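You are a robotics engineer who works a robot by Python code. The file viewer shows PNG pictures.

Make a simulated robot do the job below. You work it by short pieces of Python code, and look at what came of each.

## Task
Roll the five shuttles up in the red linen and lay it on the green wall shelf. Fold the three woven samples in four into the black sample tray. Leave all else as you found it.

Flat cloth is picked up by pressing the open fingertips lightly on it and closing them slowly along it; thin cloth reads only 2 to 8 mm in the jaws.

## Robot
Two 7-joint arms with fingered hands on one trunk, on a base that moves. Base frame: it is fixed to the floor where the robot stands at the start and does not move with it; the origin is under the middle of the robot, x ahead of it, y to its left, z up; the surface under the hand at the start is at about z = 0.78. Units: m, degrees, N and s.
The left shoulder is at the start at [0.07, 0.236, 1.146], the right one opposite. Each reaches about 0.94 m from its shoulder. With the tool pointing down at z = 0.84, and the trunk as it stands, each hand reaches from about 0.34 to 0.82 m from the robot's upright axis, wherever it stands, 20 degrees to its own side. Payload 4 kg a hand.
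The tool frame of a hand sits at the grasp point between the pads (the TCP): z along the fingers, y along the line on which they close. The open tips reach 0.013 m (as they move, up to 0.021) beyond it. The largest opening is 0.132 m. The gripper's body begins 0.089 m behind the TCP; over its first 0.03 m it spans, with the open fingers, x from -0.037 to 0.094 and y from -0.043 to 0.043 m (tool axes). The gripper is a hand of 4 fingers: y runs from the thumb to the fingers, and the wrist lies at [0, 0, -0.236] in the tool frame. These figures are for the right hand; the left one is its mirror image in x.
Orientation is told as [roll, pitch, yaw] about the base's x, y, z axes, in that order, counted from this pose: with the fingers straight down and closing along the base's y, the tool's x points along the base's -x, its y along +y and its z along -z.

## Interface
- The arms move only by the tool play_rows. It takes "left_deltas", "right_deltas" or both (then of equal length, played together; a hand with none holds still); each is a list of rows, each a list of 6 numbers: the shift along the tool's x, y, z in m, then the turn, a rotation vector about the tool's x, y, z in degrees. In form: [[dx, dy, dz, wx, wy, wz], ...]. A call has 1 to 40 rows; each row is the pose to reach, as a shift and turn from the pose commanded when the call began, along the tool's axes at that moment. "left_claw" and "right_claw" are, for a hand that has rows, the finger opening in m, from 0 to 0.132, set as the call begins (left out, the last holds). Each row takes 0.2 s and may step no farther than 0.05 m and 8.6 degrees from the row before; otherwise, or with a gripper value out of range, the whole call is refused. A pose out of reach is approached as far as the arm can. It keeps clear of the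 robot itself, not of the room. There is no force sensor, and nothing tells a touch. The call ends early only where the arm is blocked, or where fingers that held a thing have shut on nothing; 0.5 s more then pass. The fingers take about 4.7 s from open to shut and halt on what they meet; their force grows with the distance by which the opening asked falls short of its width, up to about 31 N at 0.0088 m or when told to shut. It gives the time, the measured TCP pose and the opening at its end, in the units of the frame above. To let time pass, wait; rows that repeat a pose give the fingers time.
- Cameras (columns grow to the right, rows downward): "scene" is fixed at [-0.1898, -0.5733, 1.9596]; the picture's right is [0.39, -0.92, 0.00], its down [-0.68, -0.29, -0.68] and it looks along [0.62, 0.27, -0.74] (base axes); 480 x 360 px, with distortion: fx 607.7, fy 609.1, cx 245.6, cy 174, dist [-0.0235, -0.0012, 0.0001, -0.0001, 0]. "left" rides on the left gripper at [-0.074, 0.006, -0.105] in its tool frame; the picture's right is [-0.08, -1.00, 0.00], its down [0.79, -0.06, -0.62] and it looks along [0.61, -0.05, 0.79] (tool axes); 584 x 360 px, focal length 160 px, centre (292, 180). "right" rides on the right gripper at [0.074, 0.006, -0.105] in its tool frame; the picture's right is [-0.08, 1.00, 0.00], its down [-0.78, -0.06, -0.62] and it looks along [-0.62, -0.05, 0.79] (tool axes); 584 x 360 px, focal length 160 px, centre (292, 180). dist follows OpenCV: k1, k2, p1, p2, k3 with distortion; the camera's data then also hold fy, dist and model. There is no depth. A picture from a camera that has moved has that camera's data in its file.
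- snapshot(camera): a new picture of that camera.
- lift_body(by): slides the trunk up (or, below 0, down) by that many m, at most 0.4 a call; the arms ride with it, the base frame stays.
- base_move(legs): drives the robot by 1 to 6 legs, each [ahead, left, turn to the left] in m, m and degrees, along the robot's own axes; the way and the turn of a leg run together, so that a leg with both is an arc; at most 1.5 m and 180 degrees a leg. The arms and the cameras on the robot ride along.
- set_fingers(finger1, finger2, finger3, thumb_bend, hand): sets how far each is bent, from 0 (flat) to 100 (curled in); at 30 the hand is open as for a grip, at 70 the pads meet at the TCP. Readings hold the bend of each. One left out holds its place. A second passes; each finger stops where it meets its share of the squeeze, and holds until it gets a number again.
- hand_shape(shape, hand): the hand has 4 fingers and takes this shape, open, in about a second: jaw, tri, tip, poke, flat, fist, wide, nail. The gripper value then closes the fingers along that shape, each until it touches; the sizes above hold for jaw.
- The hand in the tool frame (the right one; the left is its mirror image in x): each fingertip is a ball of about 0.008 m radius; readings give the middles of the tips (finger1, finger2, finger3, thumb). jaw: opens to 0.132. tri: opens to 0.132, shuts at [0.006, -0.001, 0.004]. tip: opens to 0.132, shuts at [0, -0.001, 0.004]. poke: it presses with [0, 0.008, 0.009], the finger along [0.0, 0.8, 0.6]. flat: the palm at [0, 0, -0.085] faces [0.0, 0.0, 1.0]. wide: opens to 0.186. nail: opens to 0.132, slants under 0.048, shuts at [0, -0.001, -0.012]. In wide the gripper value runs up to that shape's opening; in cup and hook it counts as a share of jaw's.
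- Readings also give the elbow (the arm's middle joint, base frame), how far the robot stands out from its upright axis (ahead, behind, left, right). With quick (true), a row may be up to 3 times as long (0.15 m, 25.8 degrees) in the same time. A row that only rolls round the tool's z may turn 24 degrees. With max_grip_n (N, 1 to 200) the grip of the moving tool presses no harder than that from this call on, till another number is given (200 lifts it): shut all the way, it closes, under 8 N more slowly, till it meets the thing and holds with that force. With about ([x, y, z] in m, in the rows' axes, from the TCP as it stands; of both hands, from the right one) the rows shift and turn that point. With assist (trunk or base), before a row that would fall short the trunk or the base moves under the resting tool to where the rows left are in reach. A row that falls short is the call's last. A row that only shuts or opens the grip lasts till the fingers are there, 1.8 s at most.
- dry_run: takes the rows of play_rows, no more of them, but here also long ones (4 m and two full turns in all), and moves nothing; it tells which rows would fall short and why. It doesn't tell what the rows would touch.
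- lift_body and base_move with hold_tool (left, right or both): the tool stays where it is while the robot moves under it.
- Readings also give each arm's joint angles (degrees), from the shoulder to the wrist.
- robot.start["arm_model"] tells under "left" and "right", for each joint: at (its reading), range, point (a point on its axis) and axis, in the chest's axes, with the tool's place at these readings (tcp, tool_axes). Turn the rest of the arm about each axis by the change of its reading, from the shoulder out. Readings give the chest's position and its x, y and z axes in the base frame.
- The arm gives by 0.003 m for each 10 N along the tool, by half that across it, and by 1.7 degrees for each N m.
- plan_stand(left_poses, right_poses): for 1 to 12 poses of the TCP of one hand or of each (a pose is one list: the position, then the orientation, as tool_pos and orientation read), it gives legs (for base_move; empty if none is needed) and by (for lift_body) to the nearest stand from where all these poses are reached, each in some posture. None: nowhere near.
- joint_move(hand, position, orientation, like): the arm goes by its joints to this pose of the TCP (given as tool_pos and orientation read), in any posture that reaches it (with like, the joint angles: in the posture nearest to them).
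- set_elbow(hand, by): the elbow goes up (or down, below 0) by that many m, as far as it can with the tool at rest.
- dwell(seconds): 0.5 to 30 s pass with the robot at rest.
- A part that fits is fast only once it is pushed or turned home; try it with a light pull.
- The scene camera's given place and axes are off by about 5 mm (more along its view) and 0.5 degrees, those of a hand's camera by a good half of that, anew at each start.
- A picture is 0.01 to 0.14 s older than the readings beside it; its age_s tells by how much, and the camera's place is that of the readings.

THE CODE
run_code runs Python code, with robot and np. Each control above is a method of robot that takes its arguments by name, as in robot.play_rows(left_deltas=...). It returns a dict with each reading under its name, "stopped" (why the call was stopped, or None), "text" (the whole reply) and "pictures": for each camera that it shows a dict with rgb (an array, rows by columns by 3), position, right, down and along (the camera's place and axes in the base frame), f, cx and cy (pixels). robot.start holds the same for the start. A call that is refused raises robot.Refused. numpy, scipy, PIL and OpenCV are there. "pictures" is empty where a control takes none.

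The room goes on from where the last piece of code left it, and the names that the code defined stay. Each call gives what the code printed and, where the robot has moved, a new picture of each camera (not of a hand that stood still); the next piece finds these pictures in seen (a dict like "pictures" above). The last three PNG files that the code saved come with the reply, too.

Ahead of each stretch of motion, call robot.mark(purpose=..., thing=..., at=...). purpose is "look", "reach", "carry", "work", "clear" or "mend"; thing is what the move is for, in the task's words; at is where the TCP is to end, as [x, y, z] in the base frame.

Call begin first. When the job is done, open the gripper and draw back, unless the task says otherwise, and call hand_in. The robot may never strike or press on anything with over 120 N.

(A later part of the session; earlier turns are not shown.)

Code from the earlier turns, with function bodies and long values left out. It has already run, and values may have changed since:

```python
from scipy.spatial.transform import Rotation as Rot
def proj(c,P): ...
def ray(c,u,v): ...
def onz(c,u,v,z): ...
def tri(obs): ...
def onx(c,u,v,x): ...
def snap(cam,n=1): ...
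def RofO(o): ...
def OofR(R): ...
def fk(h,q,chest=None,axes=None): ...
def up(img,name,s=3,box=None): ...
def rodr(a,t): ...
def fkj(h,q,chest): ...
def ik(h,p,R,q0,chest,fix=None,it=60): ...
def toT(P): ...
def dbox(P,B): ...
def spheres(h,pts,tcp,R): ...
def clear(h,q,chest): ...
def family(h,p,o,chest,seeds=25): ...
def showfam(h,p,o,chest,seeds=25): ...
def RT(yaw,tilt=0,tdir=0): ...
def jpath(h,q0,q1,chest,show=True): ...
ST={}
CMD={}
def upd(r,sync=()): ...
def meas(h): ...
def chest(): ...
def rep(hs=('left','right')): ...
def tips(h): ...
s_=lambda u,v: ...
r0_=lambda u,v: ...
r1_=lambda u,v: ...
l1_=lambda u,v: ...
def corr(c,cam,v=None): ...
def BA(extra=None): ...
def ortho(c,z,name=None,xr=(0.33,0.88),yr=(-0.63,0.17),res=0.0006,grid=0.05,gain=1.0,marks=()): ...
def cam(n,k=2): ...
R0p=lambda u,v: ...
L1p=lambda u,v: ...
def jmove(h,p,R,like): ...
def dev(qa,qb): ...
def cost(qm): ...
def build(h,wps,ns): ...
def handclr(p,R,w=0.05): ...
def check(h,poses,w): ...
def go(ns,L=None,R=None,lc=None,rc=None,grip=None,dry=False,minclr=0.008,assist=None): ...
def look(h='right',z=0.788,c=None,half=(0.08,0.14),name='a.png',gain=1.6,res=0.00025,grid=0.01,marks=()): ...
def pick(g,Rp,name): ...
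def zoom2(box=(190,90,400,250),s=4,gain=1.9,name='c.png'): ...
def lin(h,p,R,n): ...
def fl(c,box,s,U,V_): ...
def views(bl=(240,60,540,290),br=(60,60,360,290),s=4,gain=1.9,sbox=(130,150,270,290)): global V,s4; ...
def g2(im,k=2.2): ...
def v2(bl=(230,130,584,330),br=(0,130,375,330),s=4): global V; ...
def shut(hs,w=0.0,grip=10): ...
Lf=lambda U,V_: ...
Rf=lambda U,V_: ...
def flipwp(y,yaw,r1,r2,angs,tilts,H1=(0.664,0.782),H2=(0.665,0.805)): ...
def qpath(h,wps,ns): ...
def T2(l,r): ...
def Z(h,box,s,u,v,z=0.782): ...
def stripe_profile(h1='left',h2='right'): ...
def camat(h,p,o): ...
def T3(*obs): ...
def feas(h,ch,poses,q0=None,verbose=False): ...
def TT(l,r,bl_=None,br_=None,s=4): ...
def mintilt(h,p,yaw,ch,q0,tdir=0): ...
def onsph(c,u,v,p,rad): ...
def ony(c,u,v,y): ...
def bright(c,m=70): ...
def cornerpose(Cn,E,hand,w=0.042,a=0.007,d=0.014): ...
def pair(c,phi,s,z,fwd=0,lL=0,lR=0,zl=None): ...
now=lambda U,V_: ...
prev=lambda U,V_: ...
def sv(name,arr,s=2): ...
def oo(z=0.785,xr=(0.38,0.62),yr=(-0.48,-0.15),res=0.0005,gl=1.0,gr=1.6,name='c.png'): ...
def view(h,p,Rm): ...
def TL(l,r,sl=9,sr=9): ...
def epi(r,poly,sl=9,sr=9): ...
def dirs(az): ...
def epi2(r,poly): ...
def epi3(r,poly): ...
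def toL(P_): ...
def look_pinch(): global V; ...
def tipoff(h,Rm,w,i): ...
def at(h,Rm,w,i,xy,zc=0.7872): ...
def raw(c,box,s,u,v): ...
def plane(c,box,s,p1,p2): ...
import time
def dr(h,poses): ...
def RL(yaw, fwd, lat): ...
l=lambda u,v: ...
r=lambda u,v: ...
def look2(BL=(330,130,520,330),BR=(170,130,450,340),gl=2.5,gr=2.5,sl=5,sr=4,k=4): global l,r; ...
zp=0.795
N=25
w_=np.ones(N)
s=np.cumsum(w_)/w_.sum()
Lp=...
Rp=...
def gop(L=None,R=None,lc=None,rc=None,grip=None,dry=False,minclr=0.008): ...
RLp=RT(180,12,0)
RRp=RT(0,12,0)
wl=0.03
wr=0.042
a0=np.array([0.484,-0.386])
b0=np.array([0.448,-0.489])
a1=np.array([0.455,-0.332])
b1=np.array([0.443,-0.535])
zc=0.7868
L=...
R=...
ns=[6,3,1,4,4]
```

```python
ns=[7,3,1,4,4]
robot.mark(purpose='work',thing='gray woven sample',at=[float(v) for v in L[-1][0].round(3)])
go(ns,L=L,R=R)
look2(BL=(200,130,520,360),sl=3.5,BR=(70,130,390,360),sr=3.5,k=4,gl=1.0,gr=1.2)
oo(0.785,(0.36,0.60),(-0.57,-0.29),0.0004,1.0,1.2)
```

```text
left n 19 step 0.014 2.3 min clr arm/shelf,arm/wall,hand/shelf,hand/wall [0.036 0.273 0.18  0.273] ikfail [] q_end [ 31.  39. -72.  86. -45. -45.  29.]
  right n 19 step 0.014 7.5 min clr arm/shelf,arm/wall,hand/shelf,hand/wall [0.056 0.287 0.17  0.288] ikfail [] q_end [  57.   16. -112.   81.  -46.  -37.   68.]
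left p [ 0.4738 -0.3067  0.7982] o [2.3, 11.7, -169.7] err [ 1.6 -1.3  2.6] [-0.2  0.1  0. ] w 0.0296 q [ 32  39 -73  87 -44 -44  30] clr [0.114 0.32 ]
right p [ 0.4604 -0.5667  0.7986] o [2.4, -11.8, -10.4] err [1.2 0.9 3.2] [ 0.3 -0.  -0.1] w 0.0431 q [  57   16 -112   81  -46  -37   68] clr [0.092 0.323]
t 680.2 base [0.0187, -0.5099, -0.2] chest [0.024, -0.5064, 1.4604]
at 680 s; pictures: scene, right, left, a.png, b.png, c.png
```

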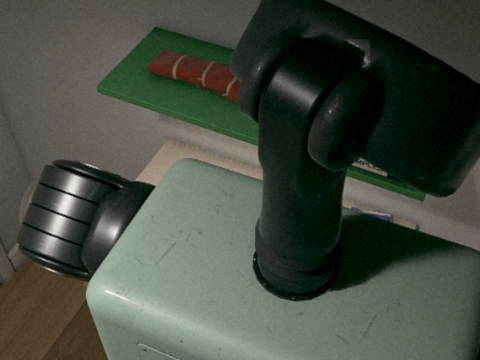

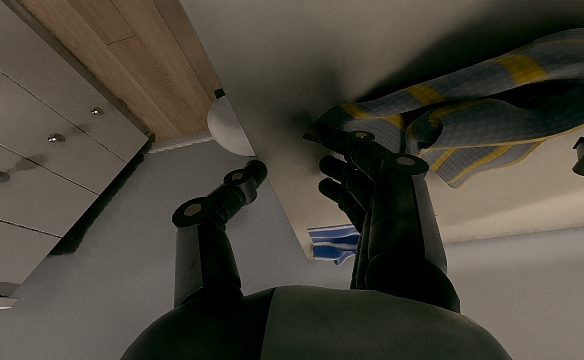

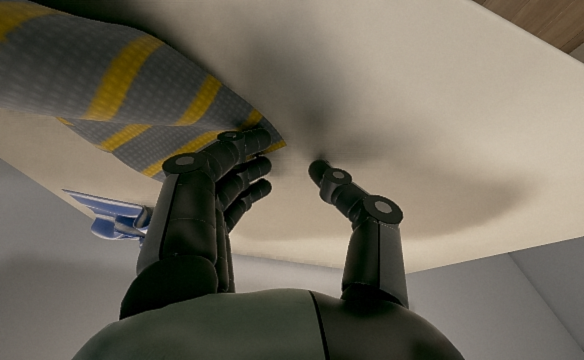

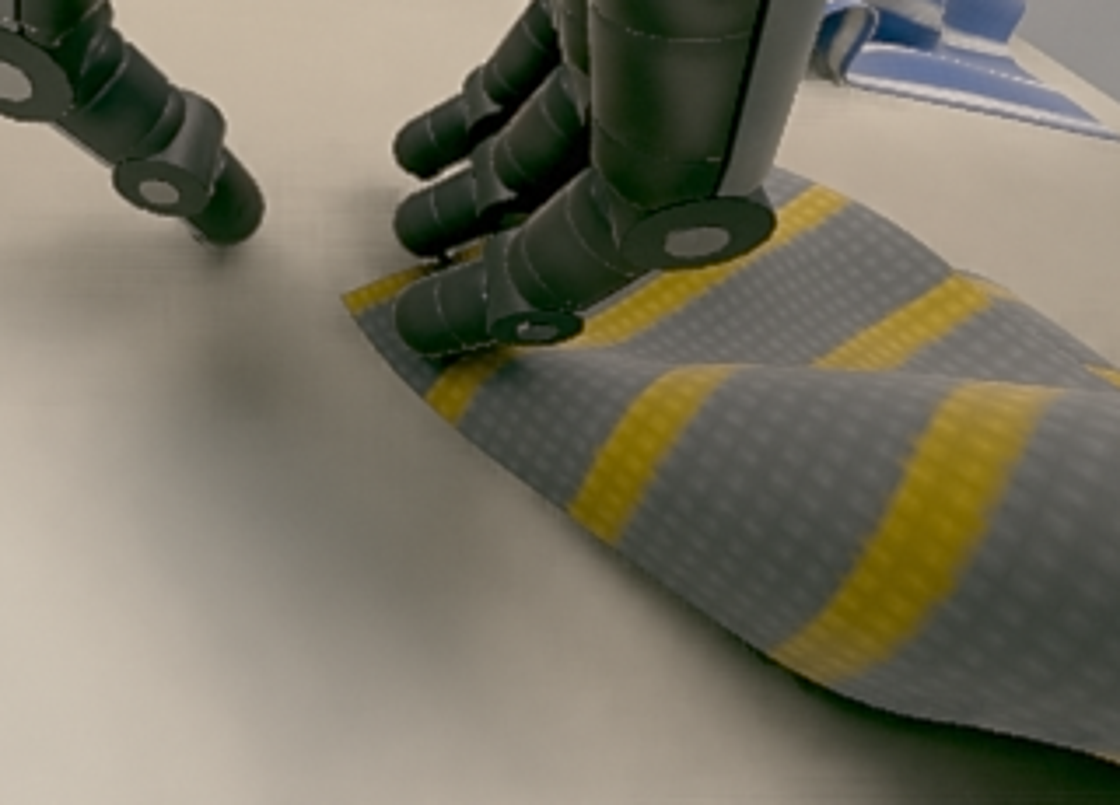

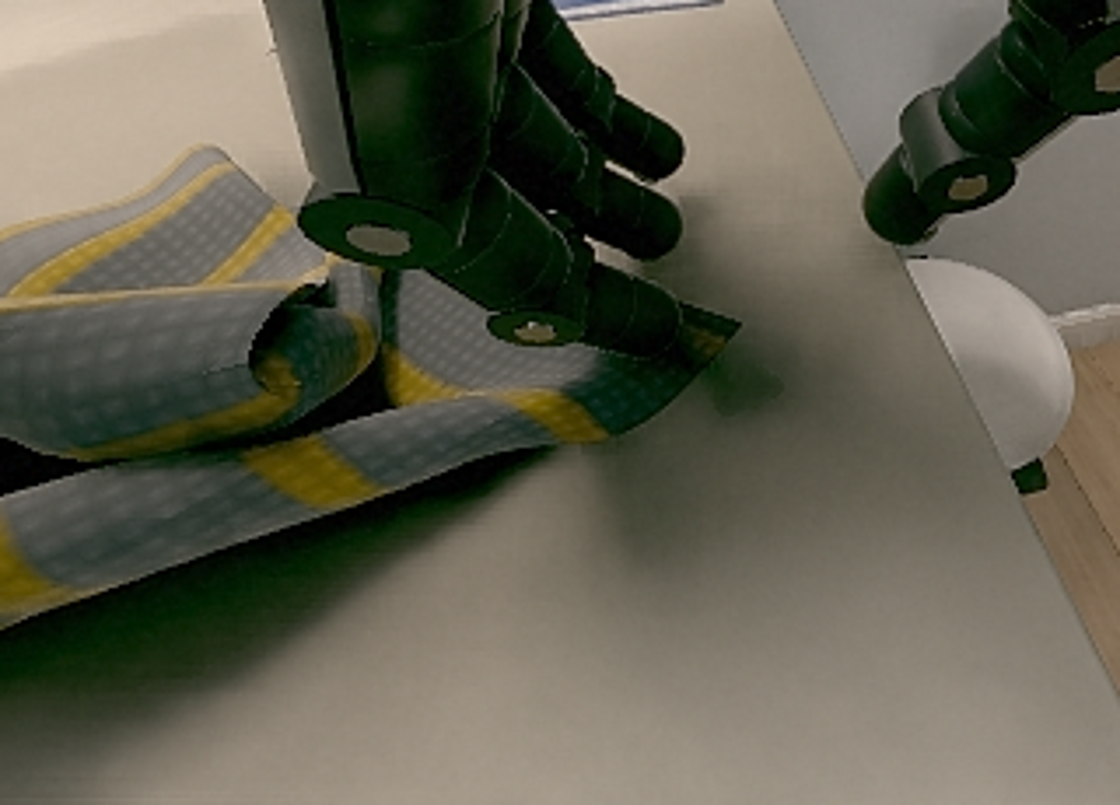

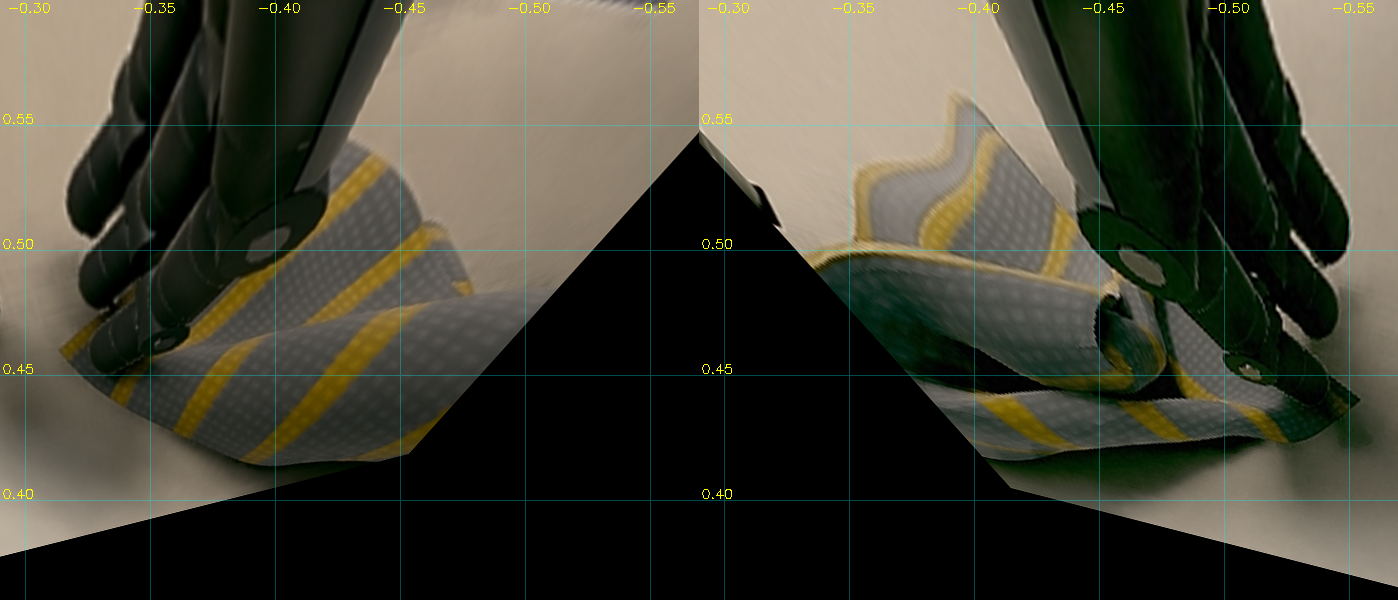

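```python
A_=np.array([0.458,-0.314,0.781]); B_=np.array([0.440,-0.553,0.781])
pl,yl=cornerpose(A_,np.array([0.428,-0.368,0.781]),'left',w=0.038); pr,yr_=cornerpose(B_,np.array([0.428,-0.50,0.781]),'right',w=0.036)
print(pl,yl,pr,yr_)
L=[(CMD['left'][0]+[-0.003,-0.003,0.022],RT(182,9,0)),(np.r_[pl,0.835],RT(yl,1,0))]
R=[(CMD['right'][0]+[-0.003,0.004,0.022],RT(-6,9,0)),(np.r_[pr,0.835],RT(yr_,1,0))]
robot.mark(purpose='reach',thing='gray woven sample',at=[float(pl[0]),float(pl[1]),0.792])
go([2,6],L=L,R=R,lc=0.038,rc=0.036)
look2(BL=(200,130,520,360),sl=3.5,BR=(70,130,390,360),sr=3.5,k=4,gl=1.0,gr=1.4)
oo(0.782,(0.36,0.60),(-0.58,-0.29),0.0004,1.0,1.4)
```

```text
[ 0.4532407  -0.35139451] 150.94539590092285 [ 0.44614631 -0.51674779] 12.757532160876679
  left n 8 step 0.013 7.1 min clr arm/shelf,arm/wall,hand/shelf,hand/wall [0.057 0.296 0.212 0.306] ikfail [] q_end [ 43.  32. -78.  85. -68. -38.  12.]
  right n 8 step 0.013 4.5 min clr arm/shelf,arm/wall,hand/shelf,hand/wall [0.062 0.301 0.215 0.31 ] ikfail [] q_end [  62.    7. -111.   76.  -59.  -21.   55.]
left p [ 0.4538 -0.3513  0.8352] o [-0.6, 0.8, 150.9] err [0.6 0.1 0.2] [ 0.1  0.  -0. ] w 0.0374 q [ 42  32 -78  85 -68 -38  12] clr [0.058 0.297]
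right p [ 0.447  -0.5168  0.8369] o [-0.6, -1.0, 12.5] err [ 0.9 -0.1  1.9] [-0.4 -0.1 -0.3] w 0.0366 q [  63    7 -111   76  -60  -22   56] clr [0.063 0.302]
t 682.4 base [0.0187, -0.5099, -0.2] chest [0.0254, -0.5063, 1.4597]
at 682 s; pictures: scene, right, left, a.png, b.png, c.png
```

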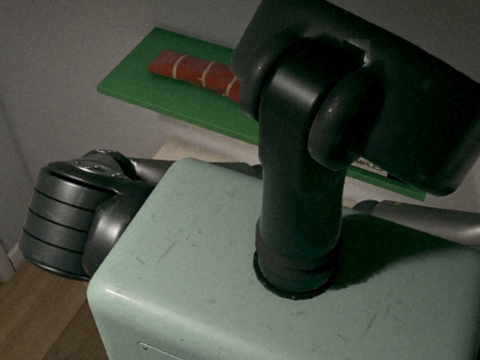

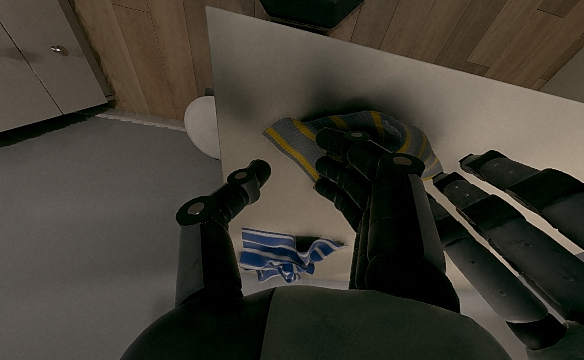

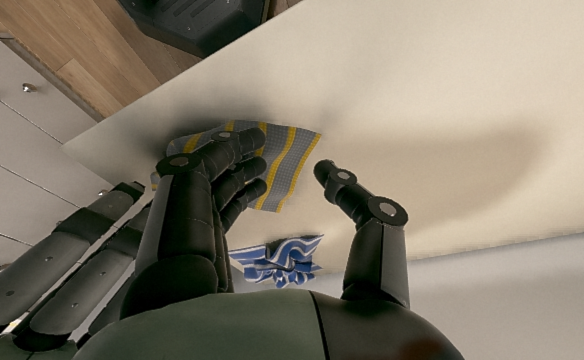

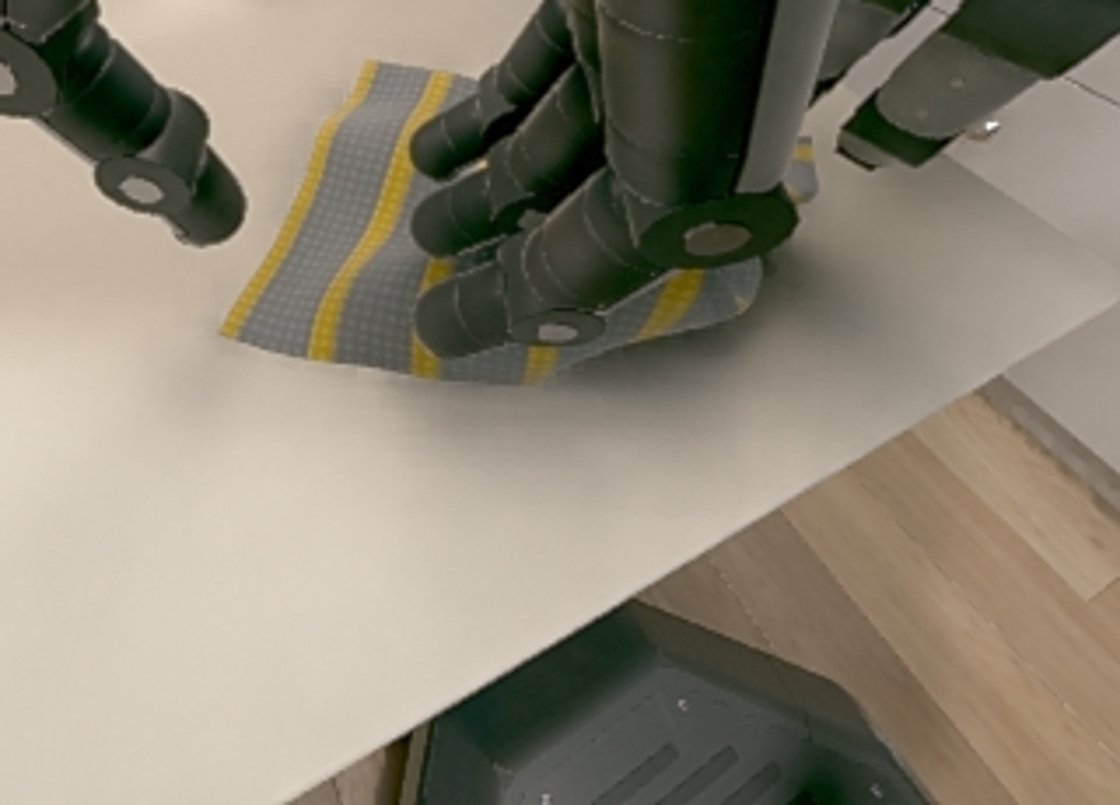

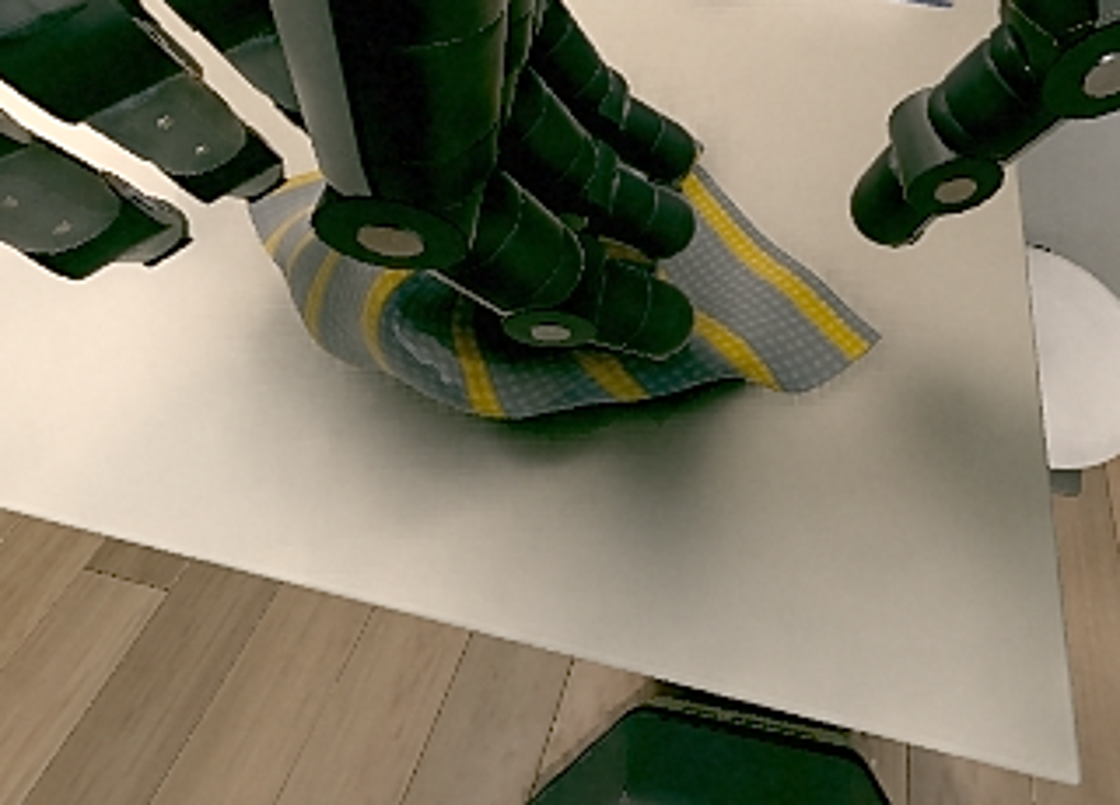

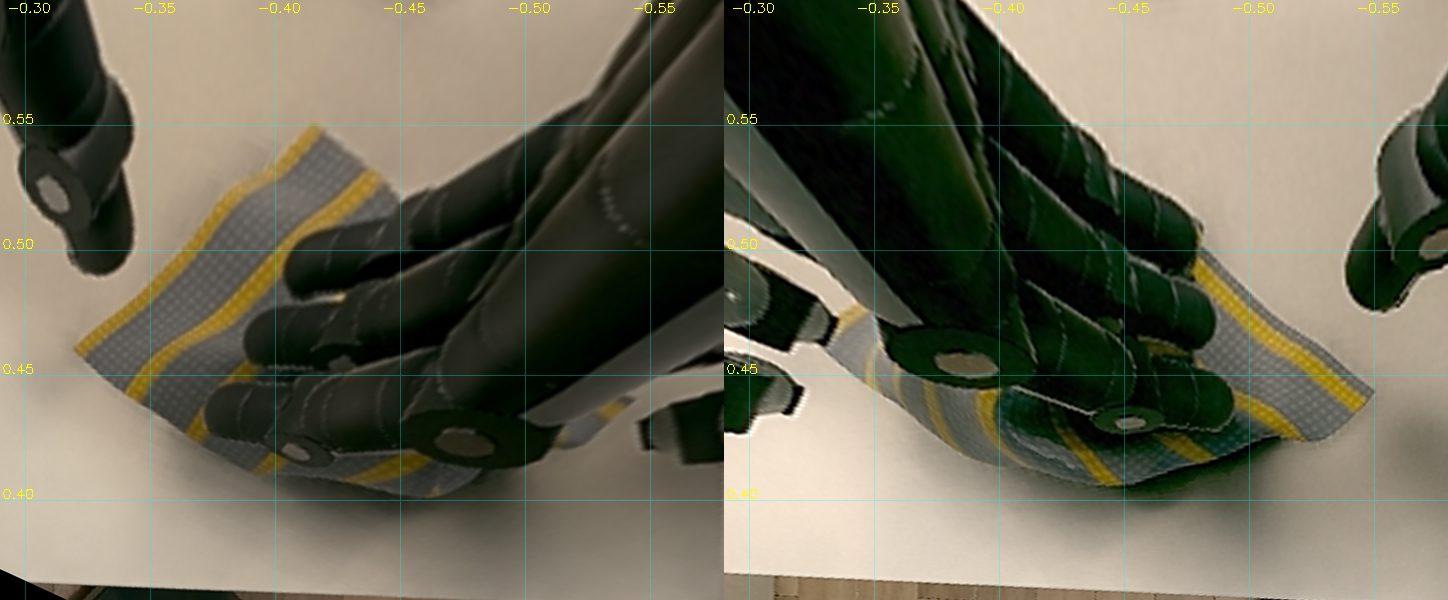

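```python
pl,yl=cornerpose(np.array([0.459,-0.3195,0.781]),np.array([0.424,-0.365,0.781]),'left',w=0.038); print(pl,yl)
robot.mark(purpose='reach',thing='gray woven sample',at=[0.437,-0.511,0.7915])
go([3,2],R=[((0.437,-0.511,0.803),RT(12,1,0)),((0.437,-0.511,0.7915),RT(12,1,0))],L=[(np.r_[pl,0.828],RT(yl+2,1,0)),(np.r_[pl,0.825],RT(yl,1,0))])
shut(['right'],0.0,10)
look2(BL=(200,130,520,360),sl=3.5,BR=(170,130,390,300),sr=5,k=4,gl=1.0,gr=1.6)
oo(0.782,(0.36,0.60),(-0.58,-0.29),0.0004,1.0,1.4)
```

```text
[ 0.44875686 -0.35577779] 142.4314079711725
  left n 5 step 0.004 2.8 min clr arm/shelf,arm/wall,hand/shelf,hand/wall [0.058 0.297 0.214 0.313] ikfail [] q_end [ 43.  31. -80.  84. -66. -37.   4.]
  right n 5 step 0.015 0.4 min clr arm/shelf,arm/wall,hand/shelf,hand/wall [0.064 0.303 0.223 0.323] ikfail [] q_end [  58.    4. -114.   68.  -54.  -21.   52.]
left p [ 0.4491 -0.3549  0.826 ] o [-0.7, 0.8, 142.5] err [0.3 0.9 1. ] [ 0.1 -0.1  0.1] w 0.0374 q [ 43  32 -80  85 -66 -38   4] clr [0.064 0.303]
right p [ 0.4381 -0.5103  0.7945] o [-0.5, -1.0, 12.0] err [1.1 0.7 3. ] [-0.3 -0.1 -0. ] w 0.0367 q [  58    4 -113   68  -55  -22   52] clr [0.073 0.311]
t 683.9 base [0.0186, -0.5099, -0.2] chest [0.0246, -0.5063, 1.46]
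right p [ 0.4389 -0.5106  0.7955] o [-0.6, -0.9, 11.9] err [1.9 0.4 4. ] [-0.4 -0.  -0.1] w 0.0 q [  58    4 -113   68  -55  -22   52] clr [0.072 0.31 ]
t 686.8 base [0.0187, -0.5099, -0.2] chest [0.0245, -0.5065, 1.4599]
[[0.0227, 0.0006, 0.0048], [0.0001, 0.0078, 0.0055], [-0.0233, -0.0041, 0.003], [0.0, -0.0085, 0.0049]]
at 687 s; pictures: scene, right, left, a.png, b.png, c.png
```

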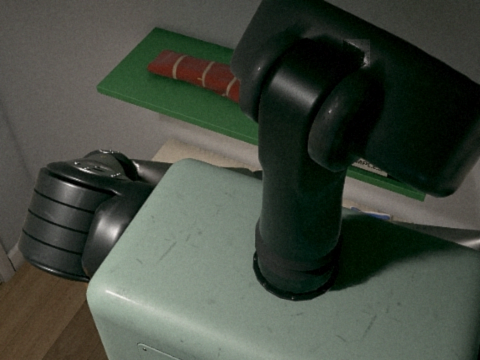

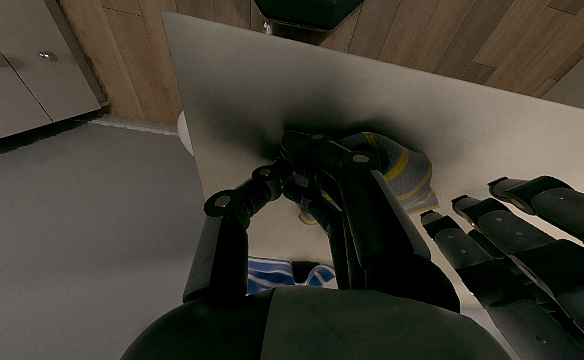

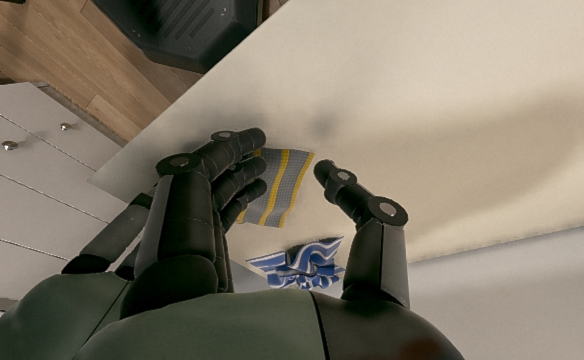

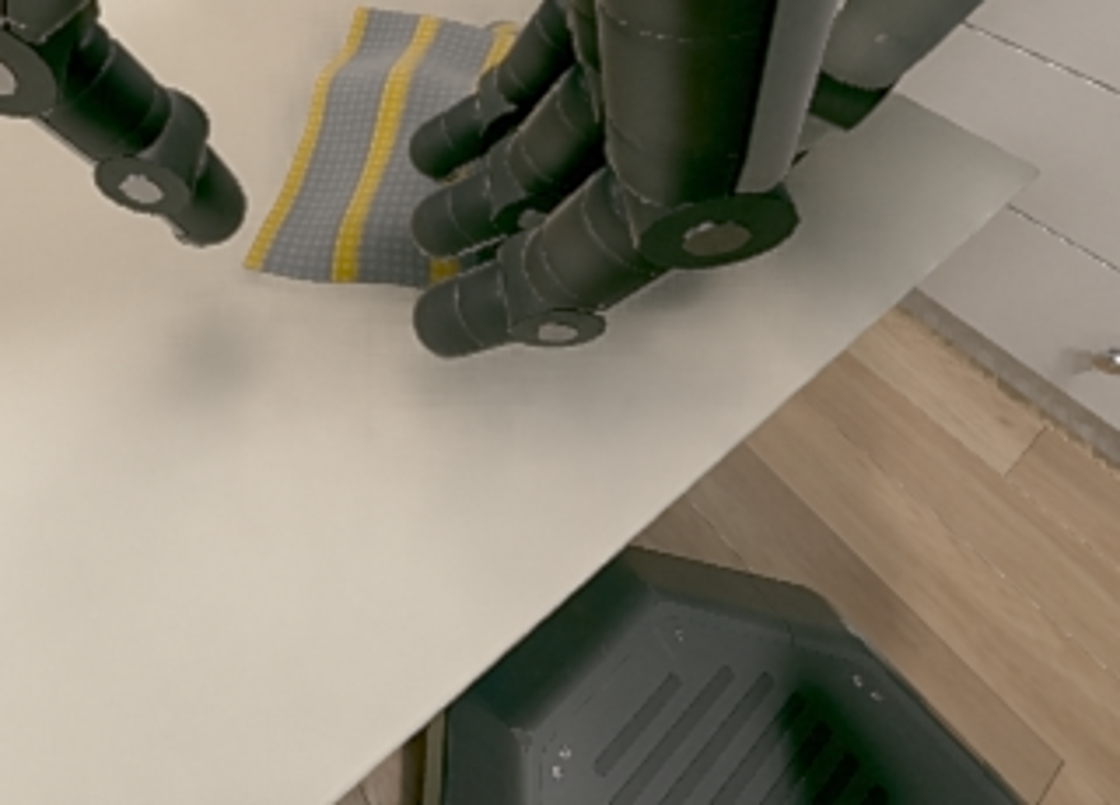

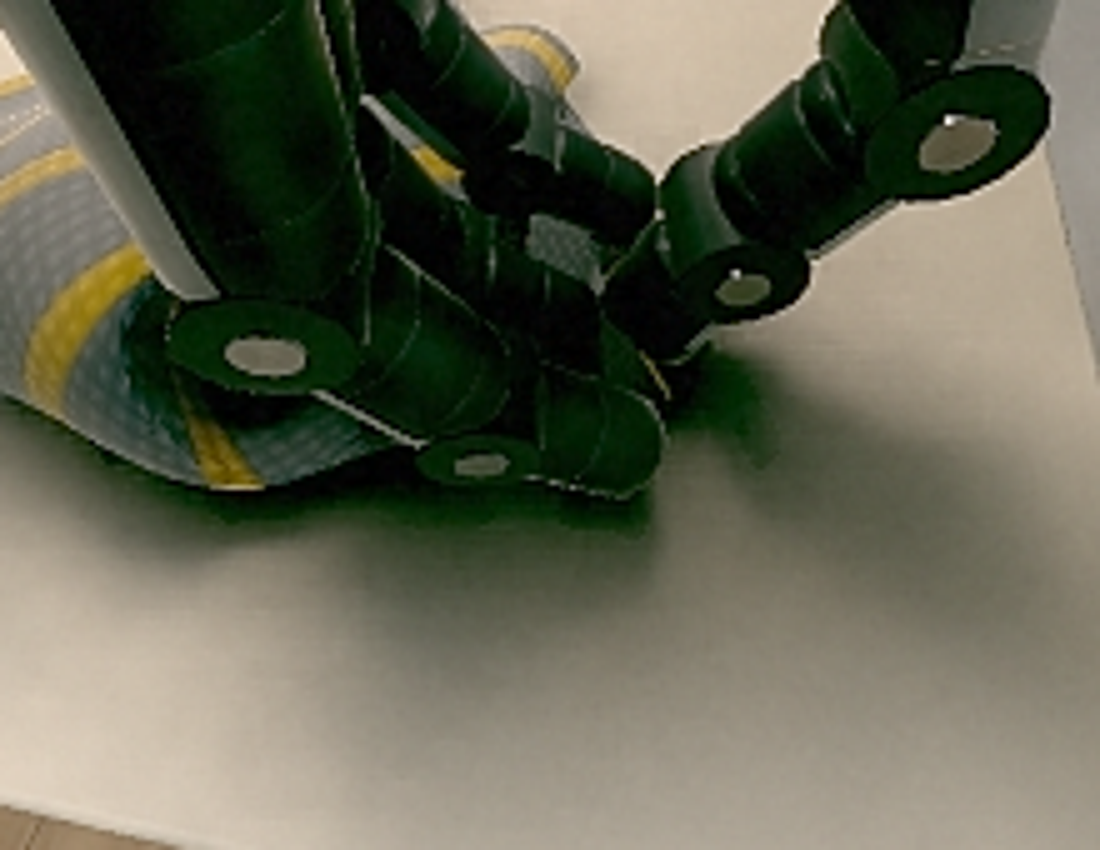

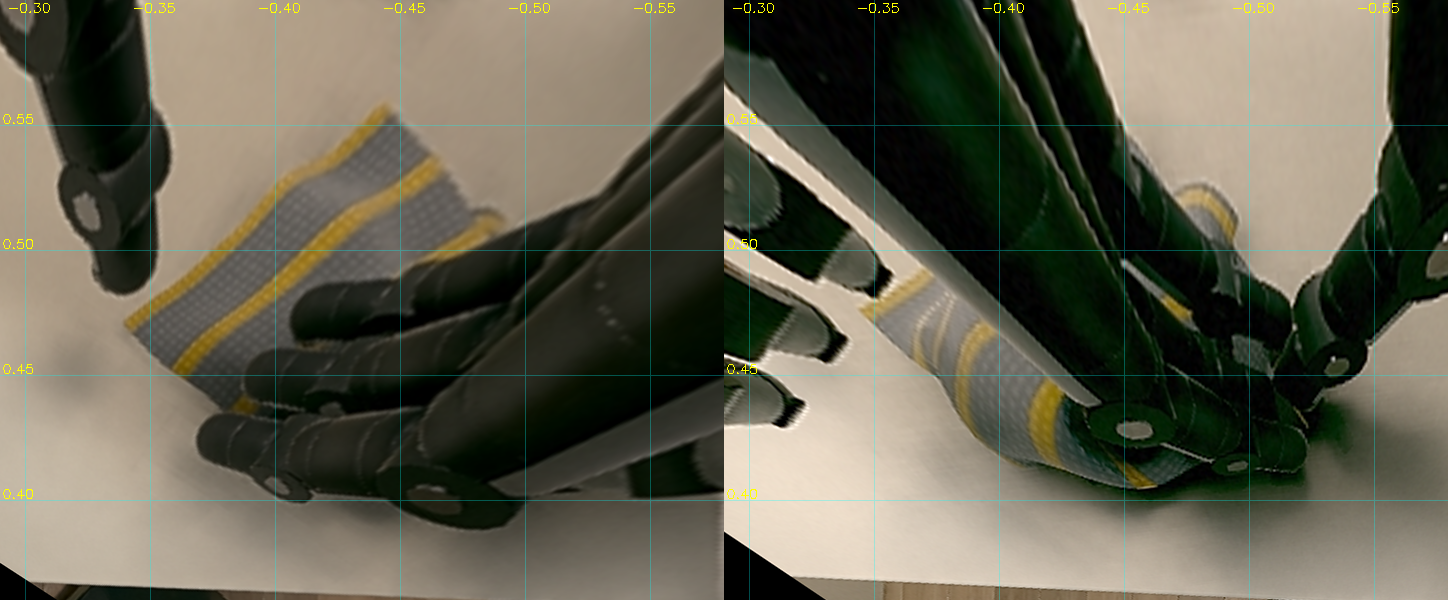

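```python
pl,yl=cornerpose(np.array([0.47,-0.339,0.781]),np.array([0.435,-0.383,0.781]),'left',w=0.038); print(pl,yl)
robot.mark(purpose='reach',thing='gray woven sample',at=[float(pl[0]),float(pl[1]),0.7915])
go([3,2],L=[(np.r_[pl,0.804],RT(yl,1,0)),(np.r_[pl,0.7915],RT(yl,1,0))])
shut(['left'],0.0,10)
look2(BL=(200,130,440,300),sl=4.5,BR=(170,130,390,300),sr=5,k=4,gl=1.2,gr=1.6)
```

```text
[ 0.45916809 -0.37510637] 141.4993462796546
  left n 5 step 0.014 0.4 min clr arm/shelf,arm/wall,hand/shelf,hand/wall [0.055 0.292 0.225 0.303] ikfail [] q_end [ 42.  26. -82.  75. -60. -36.  -3.]
left p [ 0.4598 -0.3755  0.7946] o [-0.5, 0.8, 141.6] err [ 0.6 -0.4  3.1] [-0.1  0.1  0.1] w 0.0376 q [ 42  26 -82  75 -60 -36  -2] clr [0.059 0.294]
t 688.0 base [0.0187, -0.5099, -0.2] chest [0.0242, -0.5065, 1.4601]
left p [ 0.4613 -0.3751  0.7954] o [-0.8, 0.9, 141.6] err [2.1 0.  3.9] [ 0.1 -0.2  0.1] w 0.0 q [ 42  26 -82  75 -60 -37  -2] clr [0.058 0.294]
t 690.8 base [0.0187, -0.5099, -0.2] chest [0.0239, -0.5066, 1.4599]
[[-0.023, -0.0018, 0.0029], [0.0007, 0.0086, 0.0063], [0.0234, 0.0029, 0.0033], [-0.0001, -0.0081, 0.0053]]
at 691 s; pictures: scene, left, a.png, b.png
```

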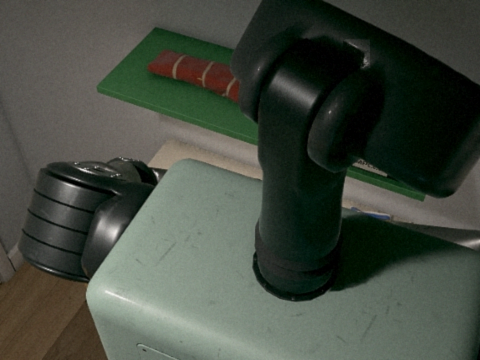

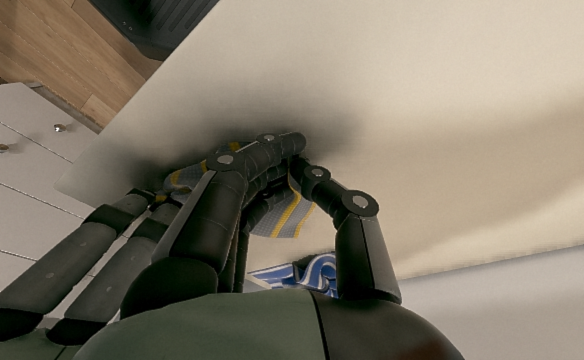

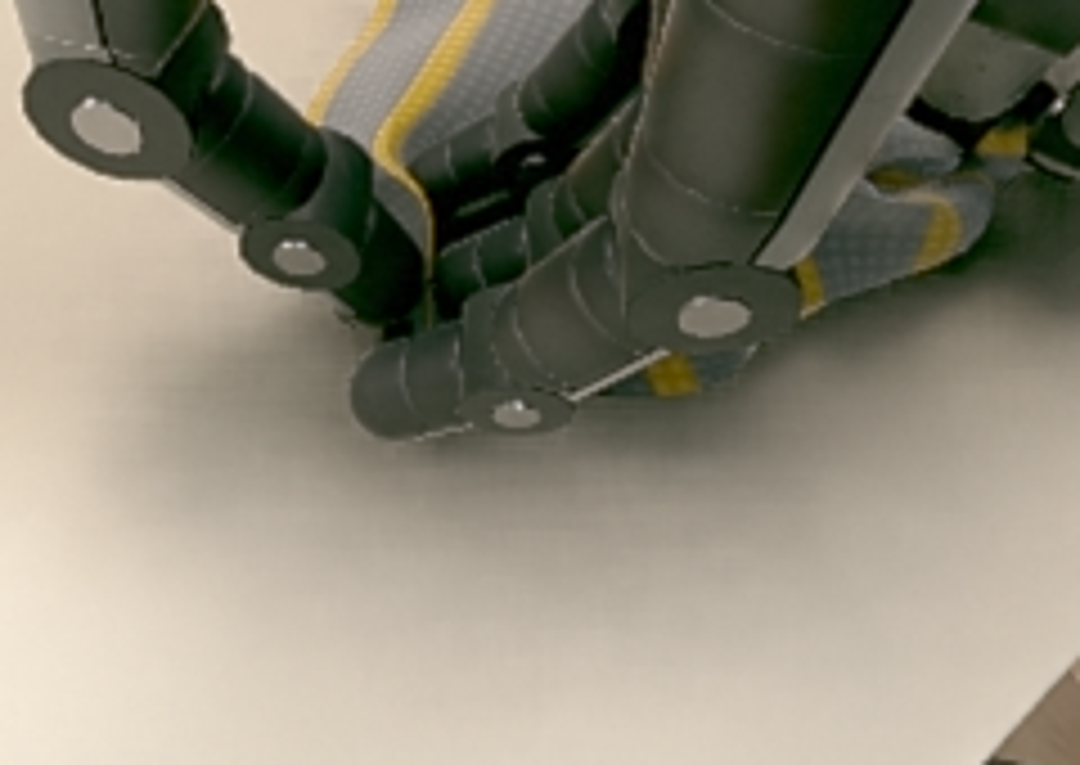

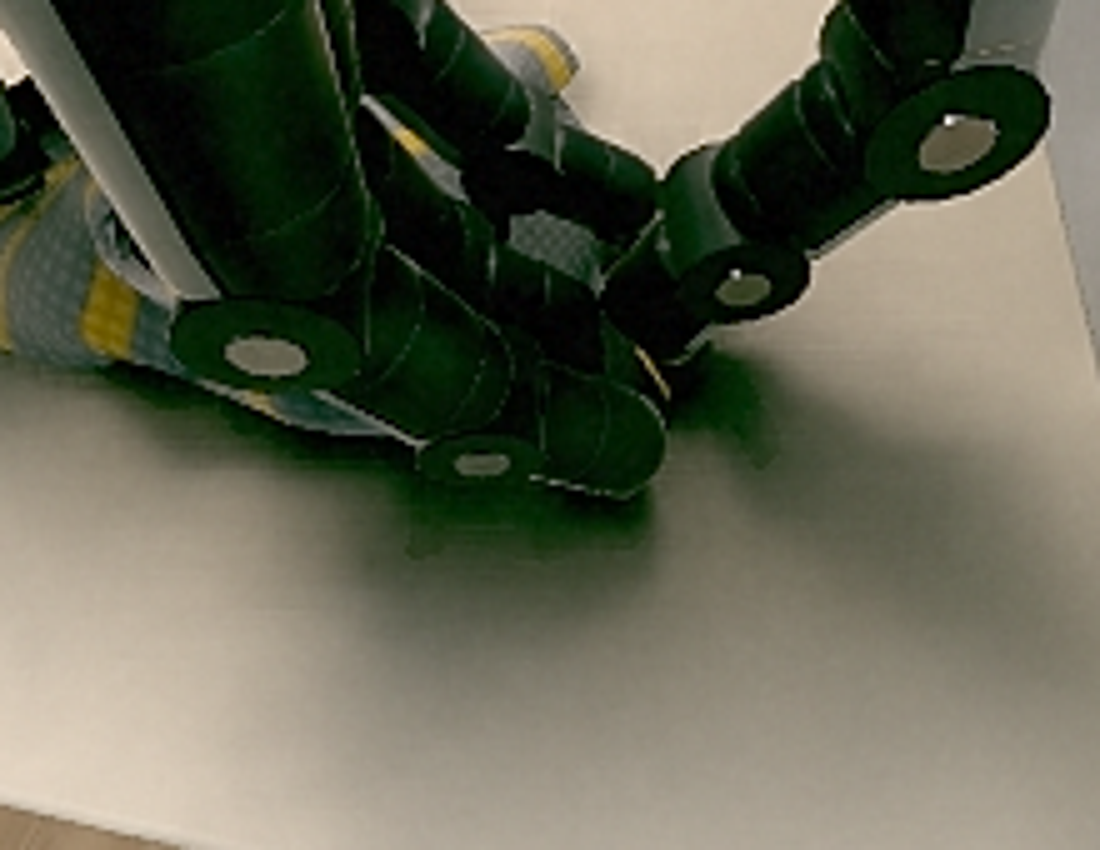

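```python
robot.mark(purpose='work',thing='gray woven sample',at=[0.44,-0.443,1.035])
cy=-0.443; sp=0.138
L=[((0.456,-0.375,0.83),RT(150,3,0)),((0.446,cy+sp/2,0.93),RT(170,9,0)),((0.44,cy+sp/2,1.035),RT(180,15,0))]
R=[((0.439,-0.511,0.83),RT(9,3,0)),((0.44,cy-sp/2,0.93),RT(3,9,0)),((0.44,cy-sp/2,1.035),RT(0,15,0))]
go([3,4,5],L=L,R=R)
time.sleep(0.8)
look2(BL=(200,130,520,360),sl=3.5,BR=(70,130,390,360),sr=3.5,k=2,gl=1.0,gr=1.4)
```

```text
left n 12 step 0.028 6.0 min clr arm/shelf,arm/wall,hand/shelf,hand/wall [0.059 0.295 0.12  0.304] ikfail [] q_end [ 76.  36. -98. 125. -83. -34.  89.]
  right n 12 step 0.028 2.4 min clr arm/shelf,arm/wall,hand/shelf,hand/wall [0.073 0.311 0.115 0.33 ] ikfail [] q_end [  81.   11. -103.  112.  -83.  -29.  102.]
left p [ 0.4402 -0.3748  1.0354] o [-0.3, 14.9, 179.7] err [ 0.2 -0.8  0.4] [ 0.3  0.1 -0.2] w 0.0 q [  79   34 -103  126  -80  -33   91] clr [0.117 0.356]
right p [ 0.4409 -0.5115  1.0368] o [-0.3, -15.0, -0.2] err [0.9 0.5 1.8] [-0.3  0.  -0.3] w 0.0 q [  92    6 -115  114  -71  -23  107] clr [0.111 0.313]
t 694.4 base [0.0187, -0.5099, -0.2] chest [0.0255, -0.5062, 1.4607]
at 696 s; pictures: scene, right, left, a.png, b.png
```

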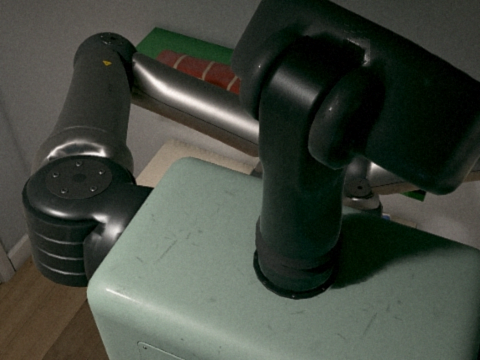

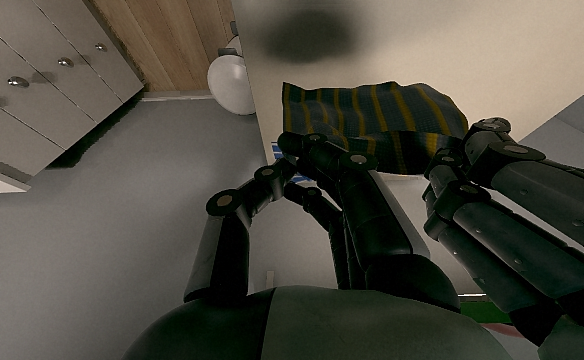

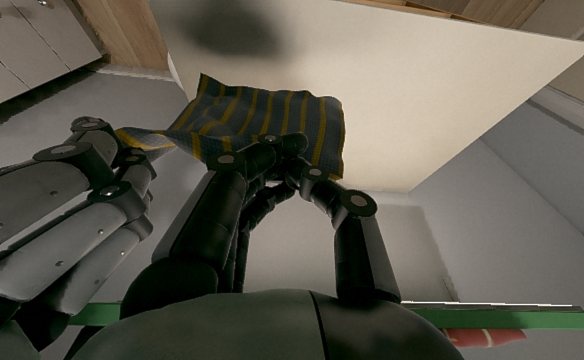

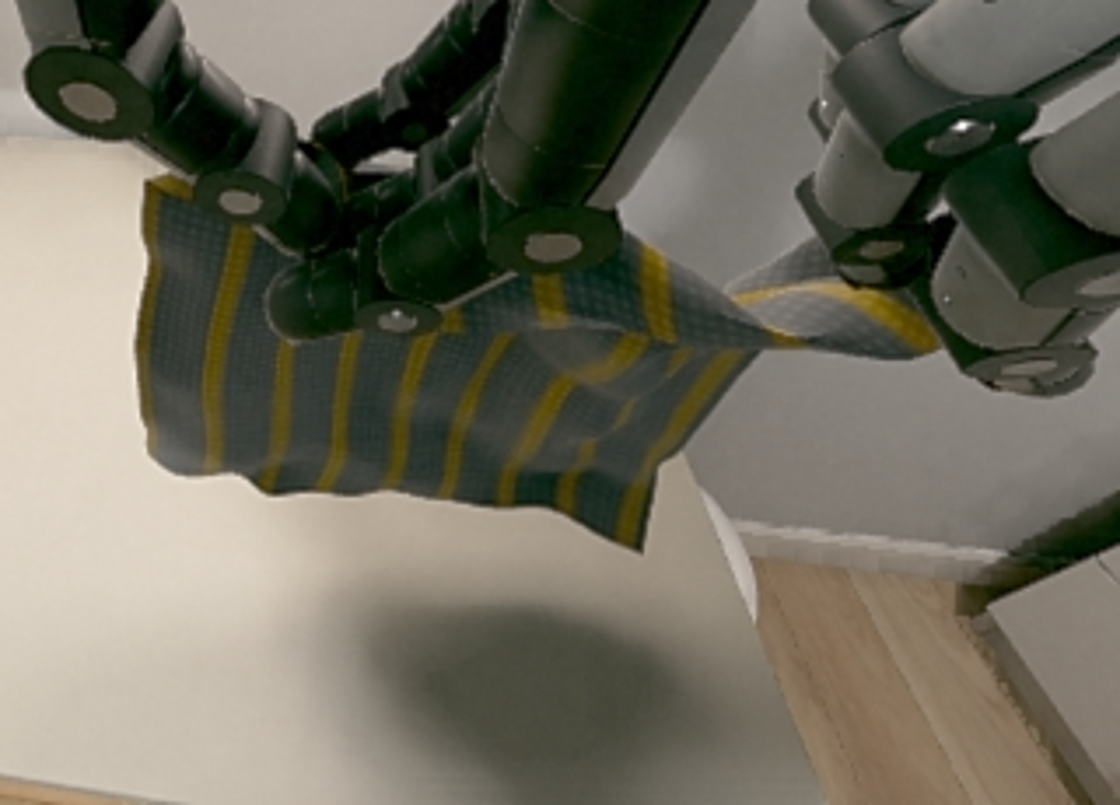

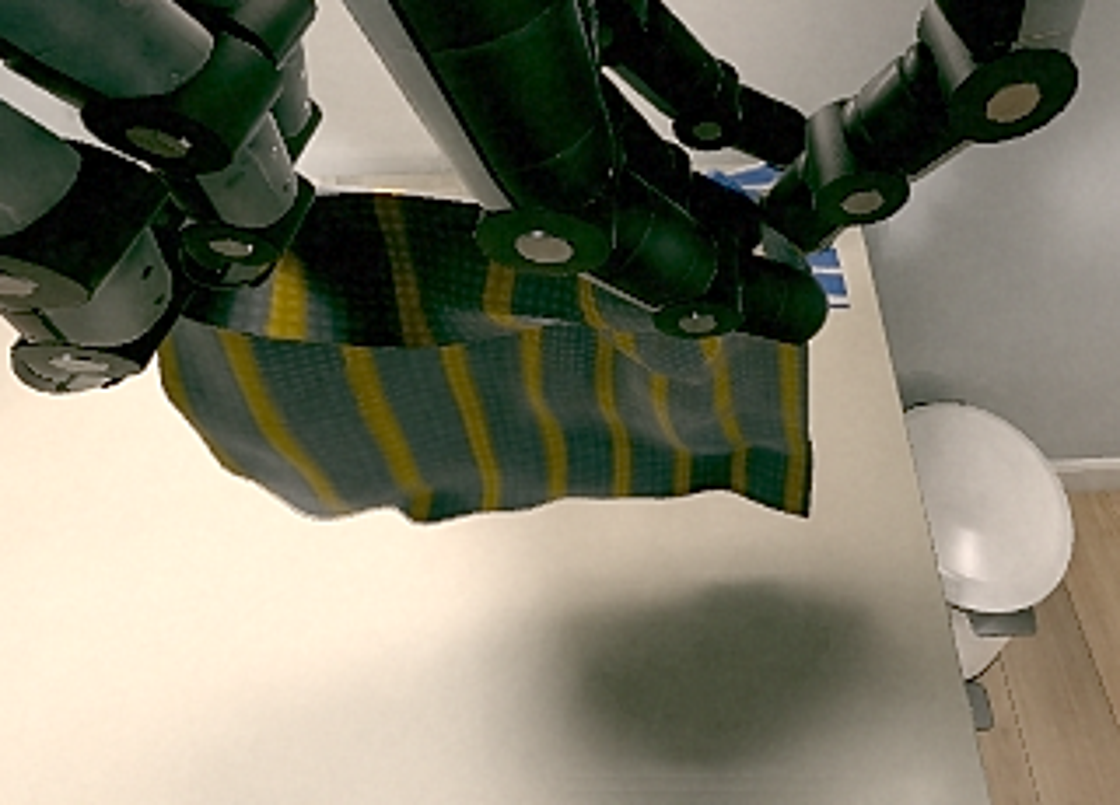

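```python
for a,b in [((642,552),(808,517)),((567,513),(738,492)),((507,505),(682,495)),((450,497),(619,497)),((393,490),(557,497)),((325,490),(490,511)),((268,490),(420,520)),((212,473),(335,516)),((152,455),(238,472))]:
    print(T3(l(*a),r(*b)))
print('side',T3(l(140,350),r(165,380)),T3(l(660,465),r(812,445)))
```

```text
(array([ 0.4577, -0.5249,  0.8211]), array([0.0009, 0.0009]))
(array([ 0.4688, -0.4914,  0.829 ]), array([0.0009, 0.0009]))
(array([ 0.4706, -0.4638,  0.8279]), array([0.0007, 0.0007]))
(array([ 0.4684, -0.4349,  0.8365]), array([0.0007, 0.0007]))
(array([ 0.4675, -0.4075,  0.8429]), array([0.0014, 0.0014]))
(array([ 0.4665, -0.3757,  0.8384]), array([0.0009, 0.0009]))
(array([ 0.4608, -0.3499,  0.848 ]), array([0.0013, 0.0013]))
(array([ 0.4551, -0.3278,  0.8721]), array([0.001, 0.001]))
(array([ 0.4492, -0.3127,  0.911 ]), array([0.0072, 0.0072]))
side (array([ 0.4589, -0.3124,  0.9579]), array([0.0051, 0.0051])) (array([ 0.4777, -0.5285,  0.8571]), array([0.0019, 0.0019]))
at 696 s; pictures: none, as the robot has not moved
```

```python
def P2(x,z,t,cy=-0.443,sp=0.138,phi=0):
    a,b=pair((x,cy),phi,sp,z,t); return a,b
W=[P2(0.375,1.025,9),P2(0.325,0.97,4),P2(0.315,0.885,3),P2(0.38,0.878,6),P2(0.46,0.885,14),P2(0.54,0.89,22)]
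ns=[3,3,4,4,5,5]
print(go(ns,L=[w[0] for w in W],R=[w[1] for w in W],dry=True))
print({k:v for k,v in ST.items() if 'stands' in k or 'elbow' in k})
```

```text
left n 24 step 0.028 2.5 min clr arm/shelf,arm/wall,hand/shelf,hand/wall [0.073 0.265 0.131 0.238] ikfail [] q_end [  67.   31. -110.   95.  -46.  -41.   54.]
  right n 24 step 0.028 2.5 min clr arm/shelf,arm/wall,hand/shelf,hand/wall [0.073 0.26  0.127 0.233] ikfail [] q_end [  78.    2. -128.   84.  -47.  -30.   82.]
True
{'left_elbow': [0.3889, -0.102, 1.397], 'right_elbow': [0.4381, -0.753, 1.458], 'stands out': [0.49, 0.29, 0.48, 0.32]}
at 696 s; pictures: scene
```

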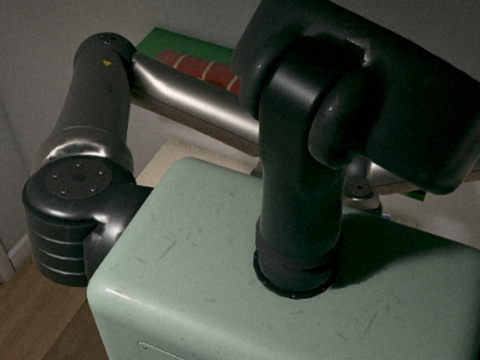

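```python
robot.mark(purpose='work',thing='gray woven sample',at=[0.54,-0.443,0.89])
go(ns,L=[w[0] for w in W],R=[w[1] for w in W])
look2(BL=(150,130,520,360),sl=3,BR=(70,130,440,360),sr=3,k=3,gl=1.0,gr=1.4)
oo(0.782,(0.33,0.60),(-0.60,-0.28),0.0005,1.0,1.4)
```

```text
left n 24 step 0.028 2.5 min clr arm/shelf,arm/wall,hand/shelf,hand/wall [0.073 0.265 0.131 0.238] ikfail [] q_end [  67.   31. -110.   95.  -46.  -41.   54.]
  right n 24 step 0.028 2.5 min clr arm/shelf,arm/wall,hand/shelf,hand/wall [0.073 0.26  0.127 0.233] ikfail [] q_end [  78.    2. -128.   84.  -47.  -30.   82.]
left p [ 0.5402 -0.3743  0.8901] o [-0.1, 22.2, 179.9] err [ 0.2 -0.3  0.1] [ 0.1 -0.2 -0.1] w 0.0 q [  70   29 -116   96  -44  -40   58] clr [0.077 0.266]
right p [ 0.5412 -0.5117  0.8921] o [-0.1, -22.0, -0.2] err [1.2 0.3 2.1] [-0.1  0.  -0.2] w 0.0 q [  76    4 -125   84  -49  -32   80] clr [0.071 0.26 ]
t 701.0 base [0.0187, -0.5099, -0.2] chest [0.0259, -0.5062, 1.4605]
at 701 s; pictures: scene, right, left, a.png, b.png, c.png
```

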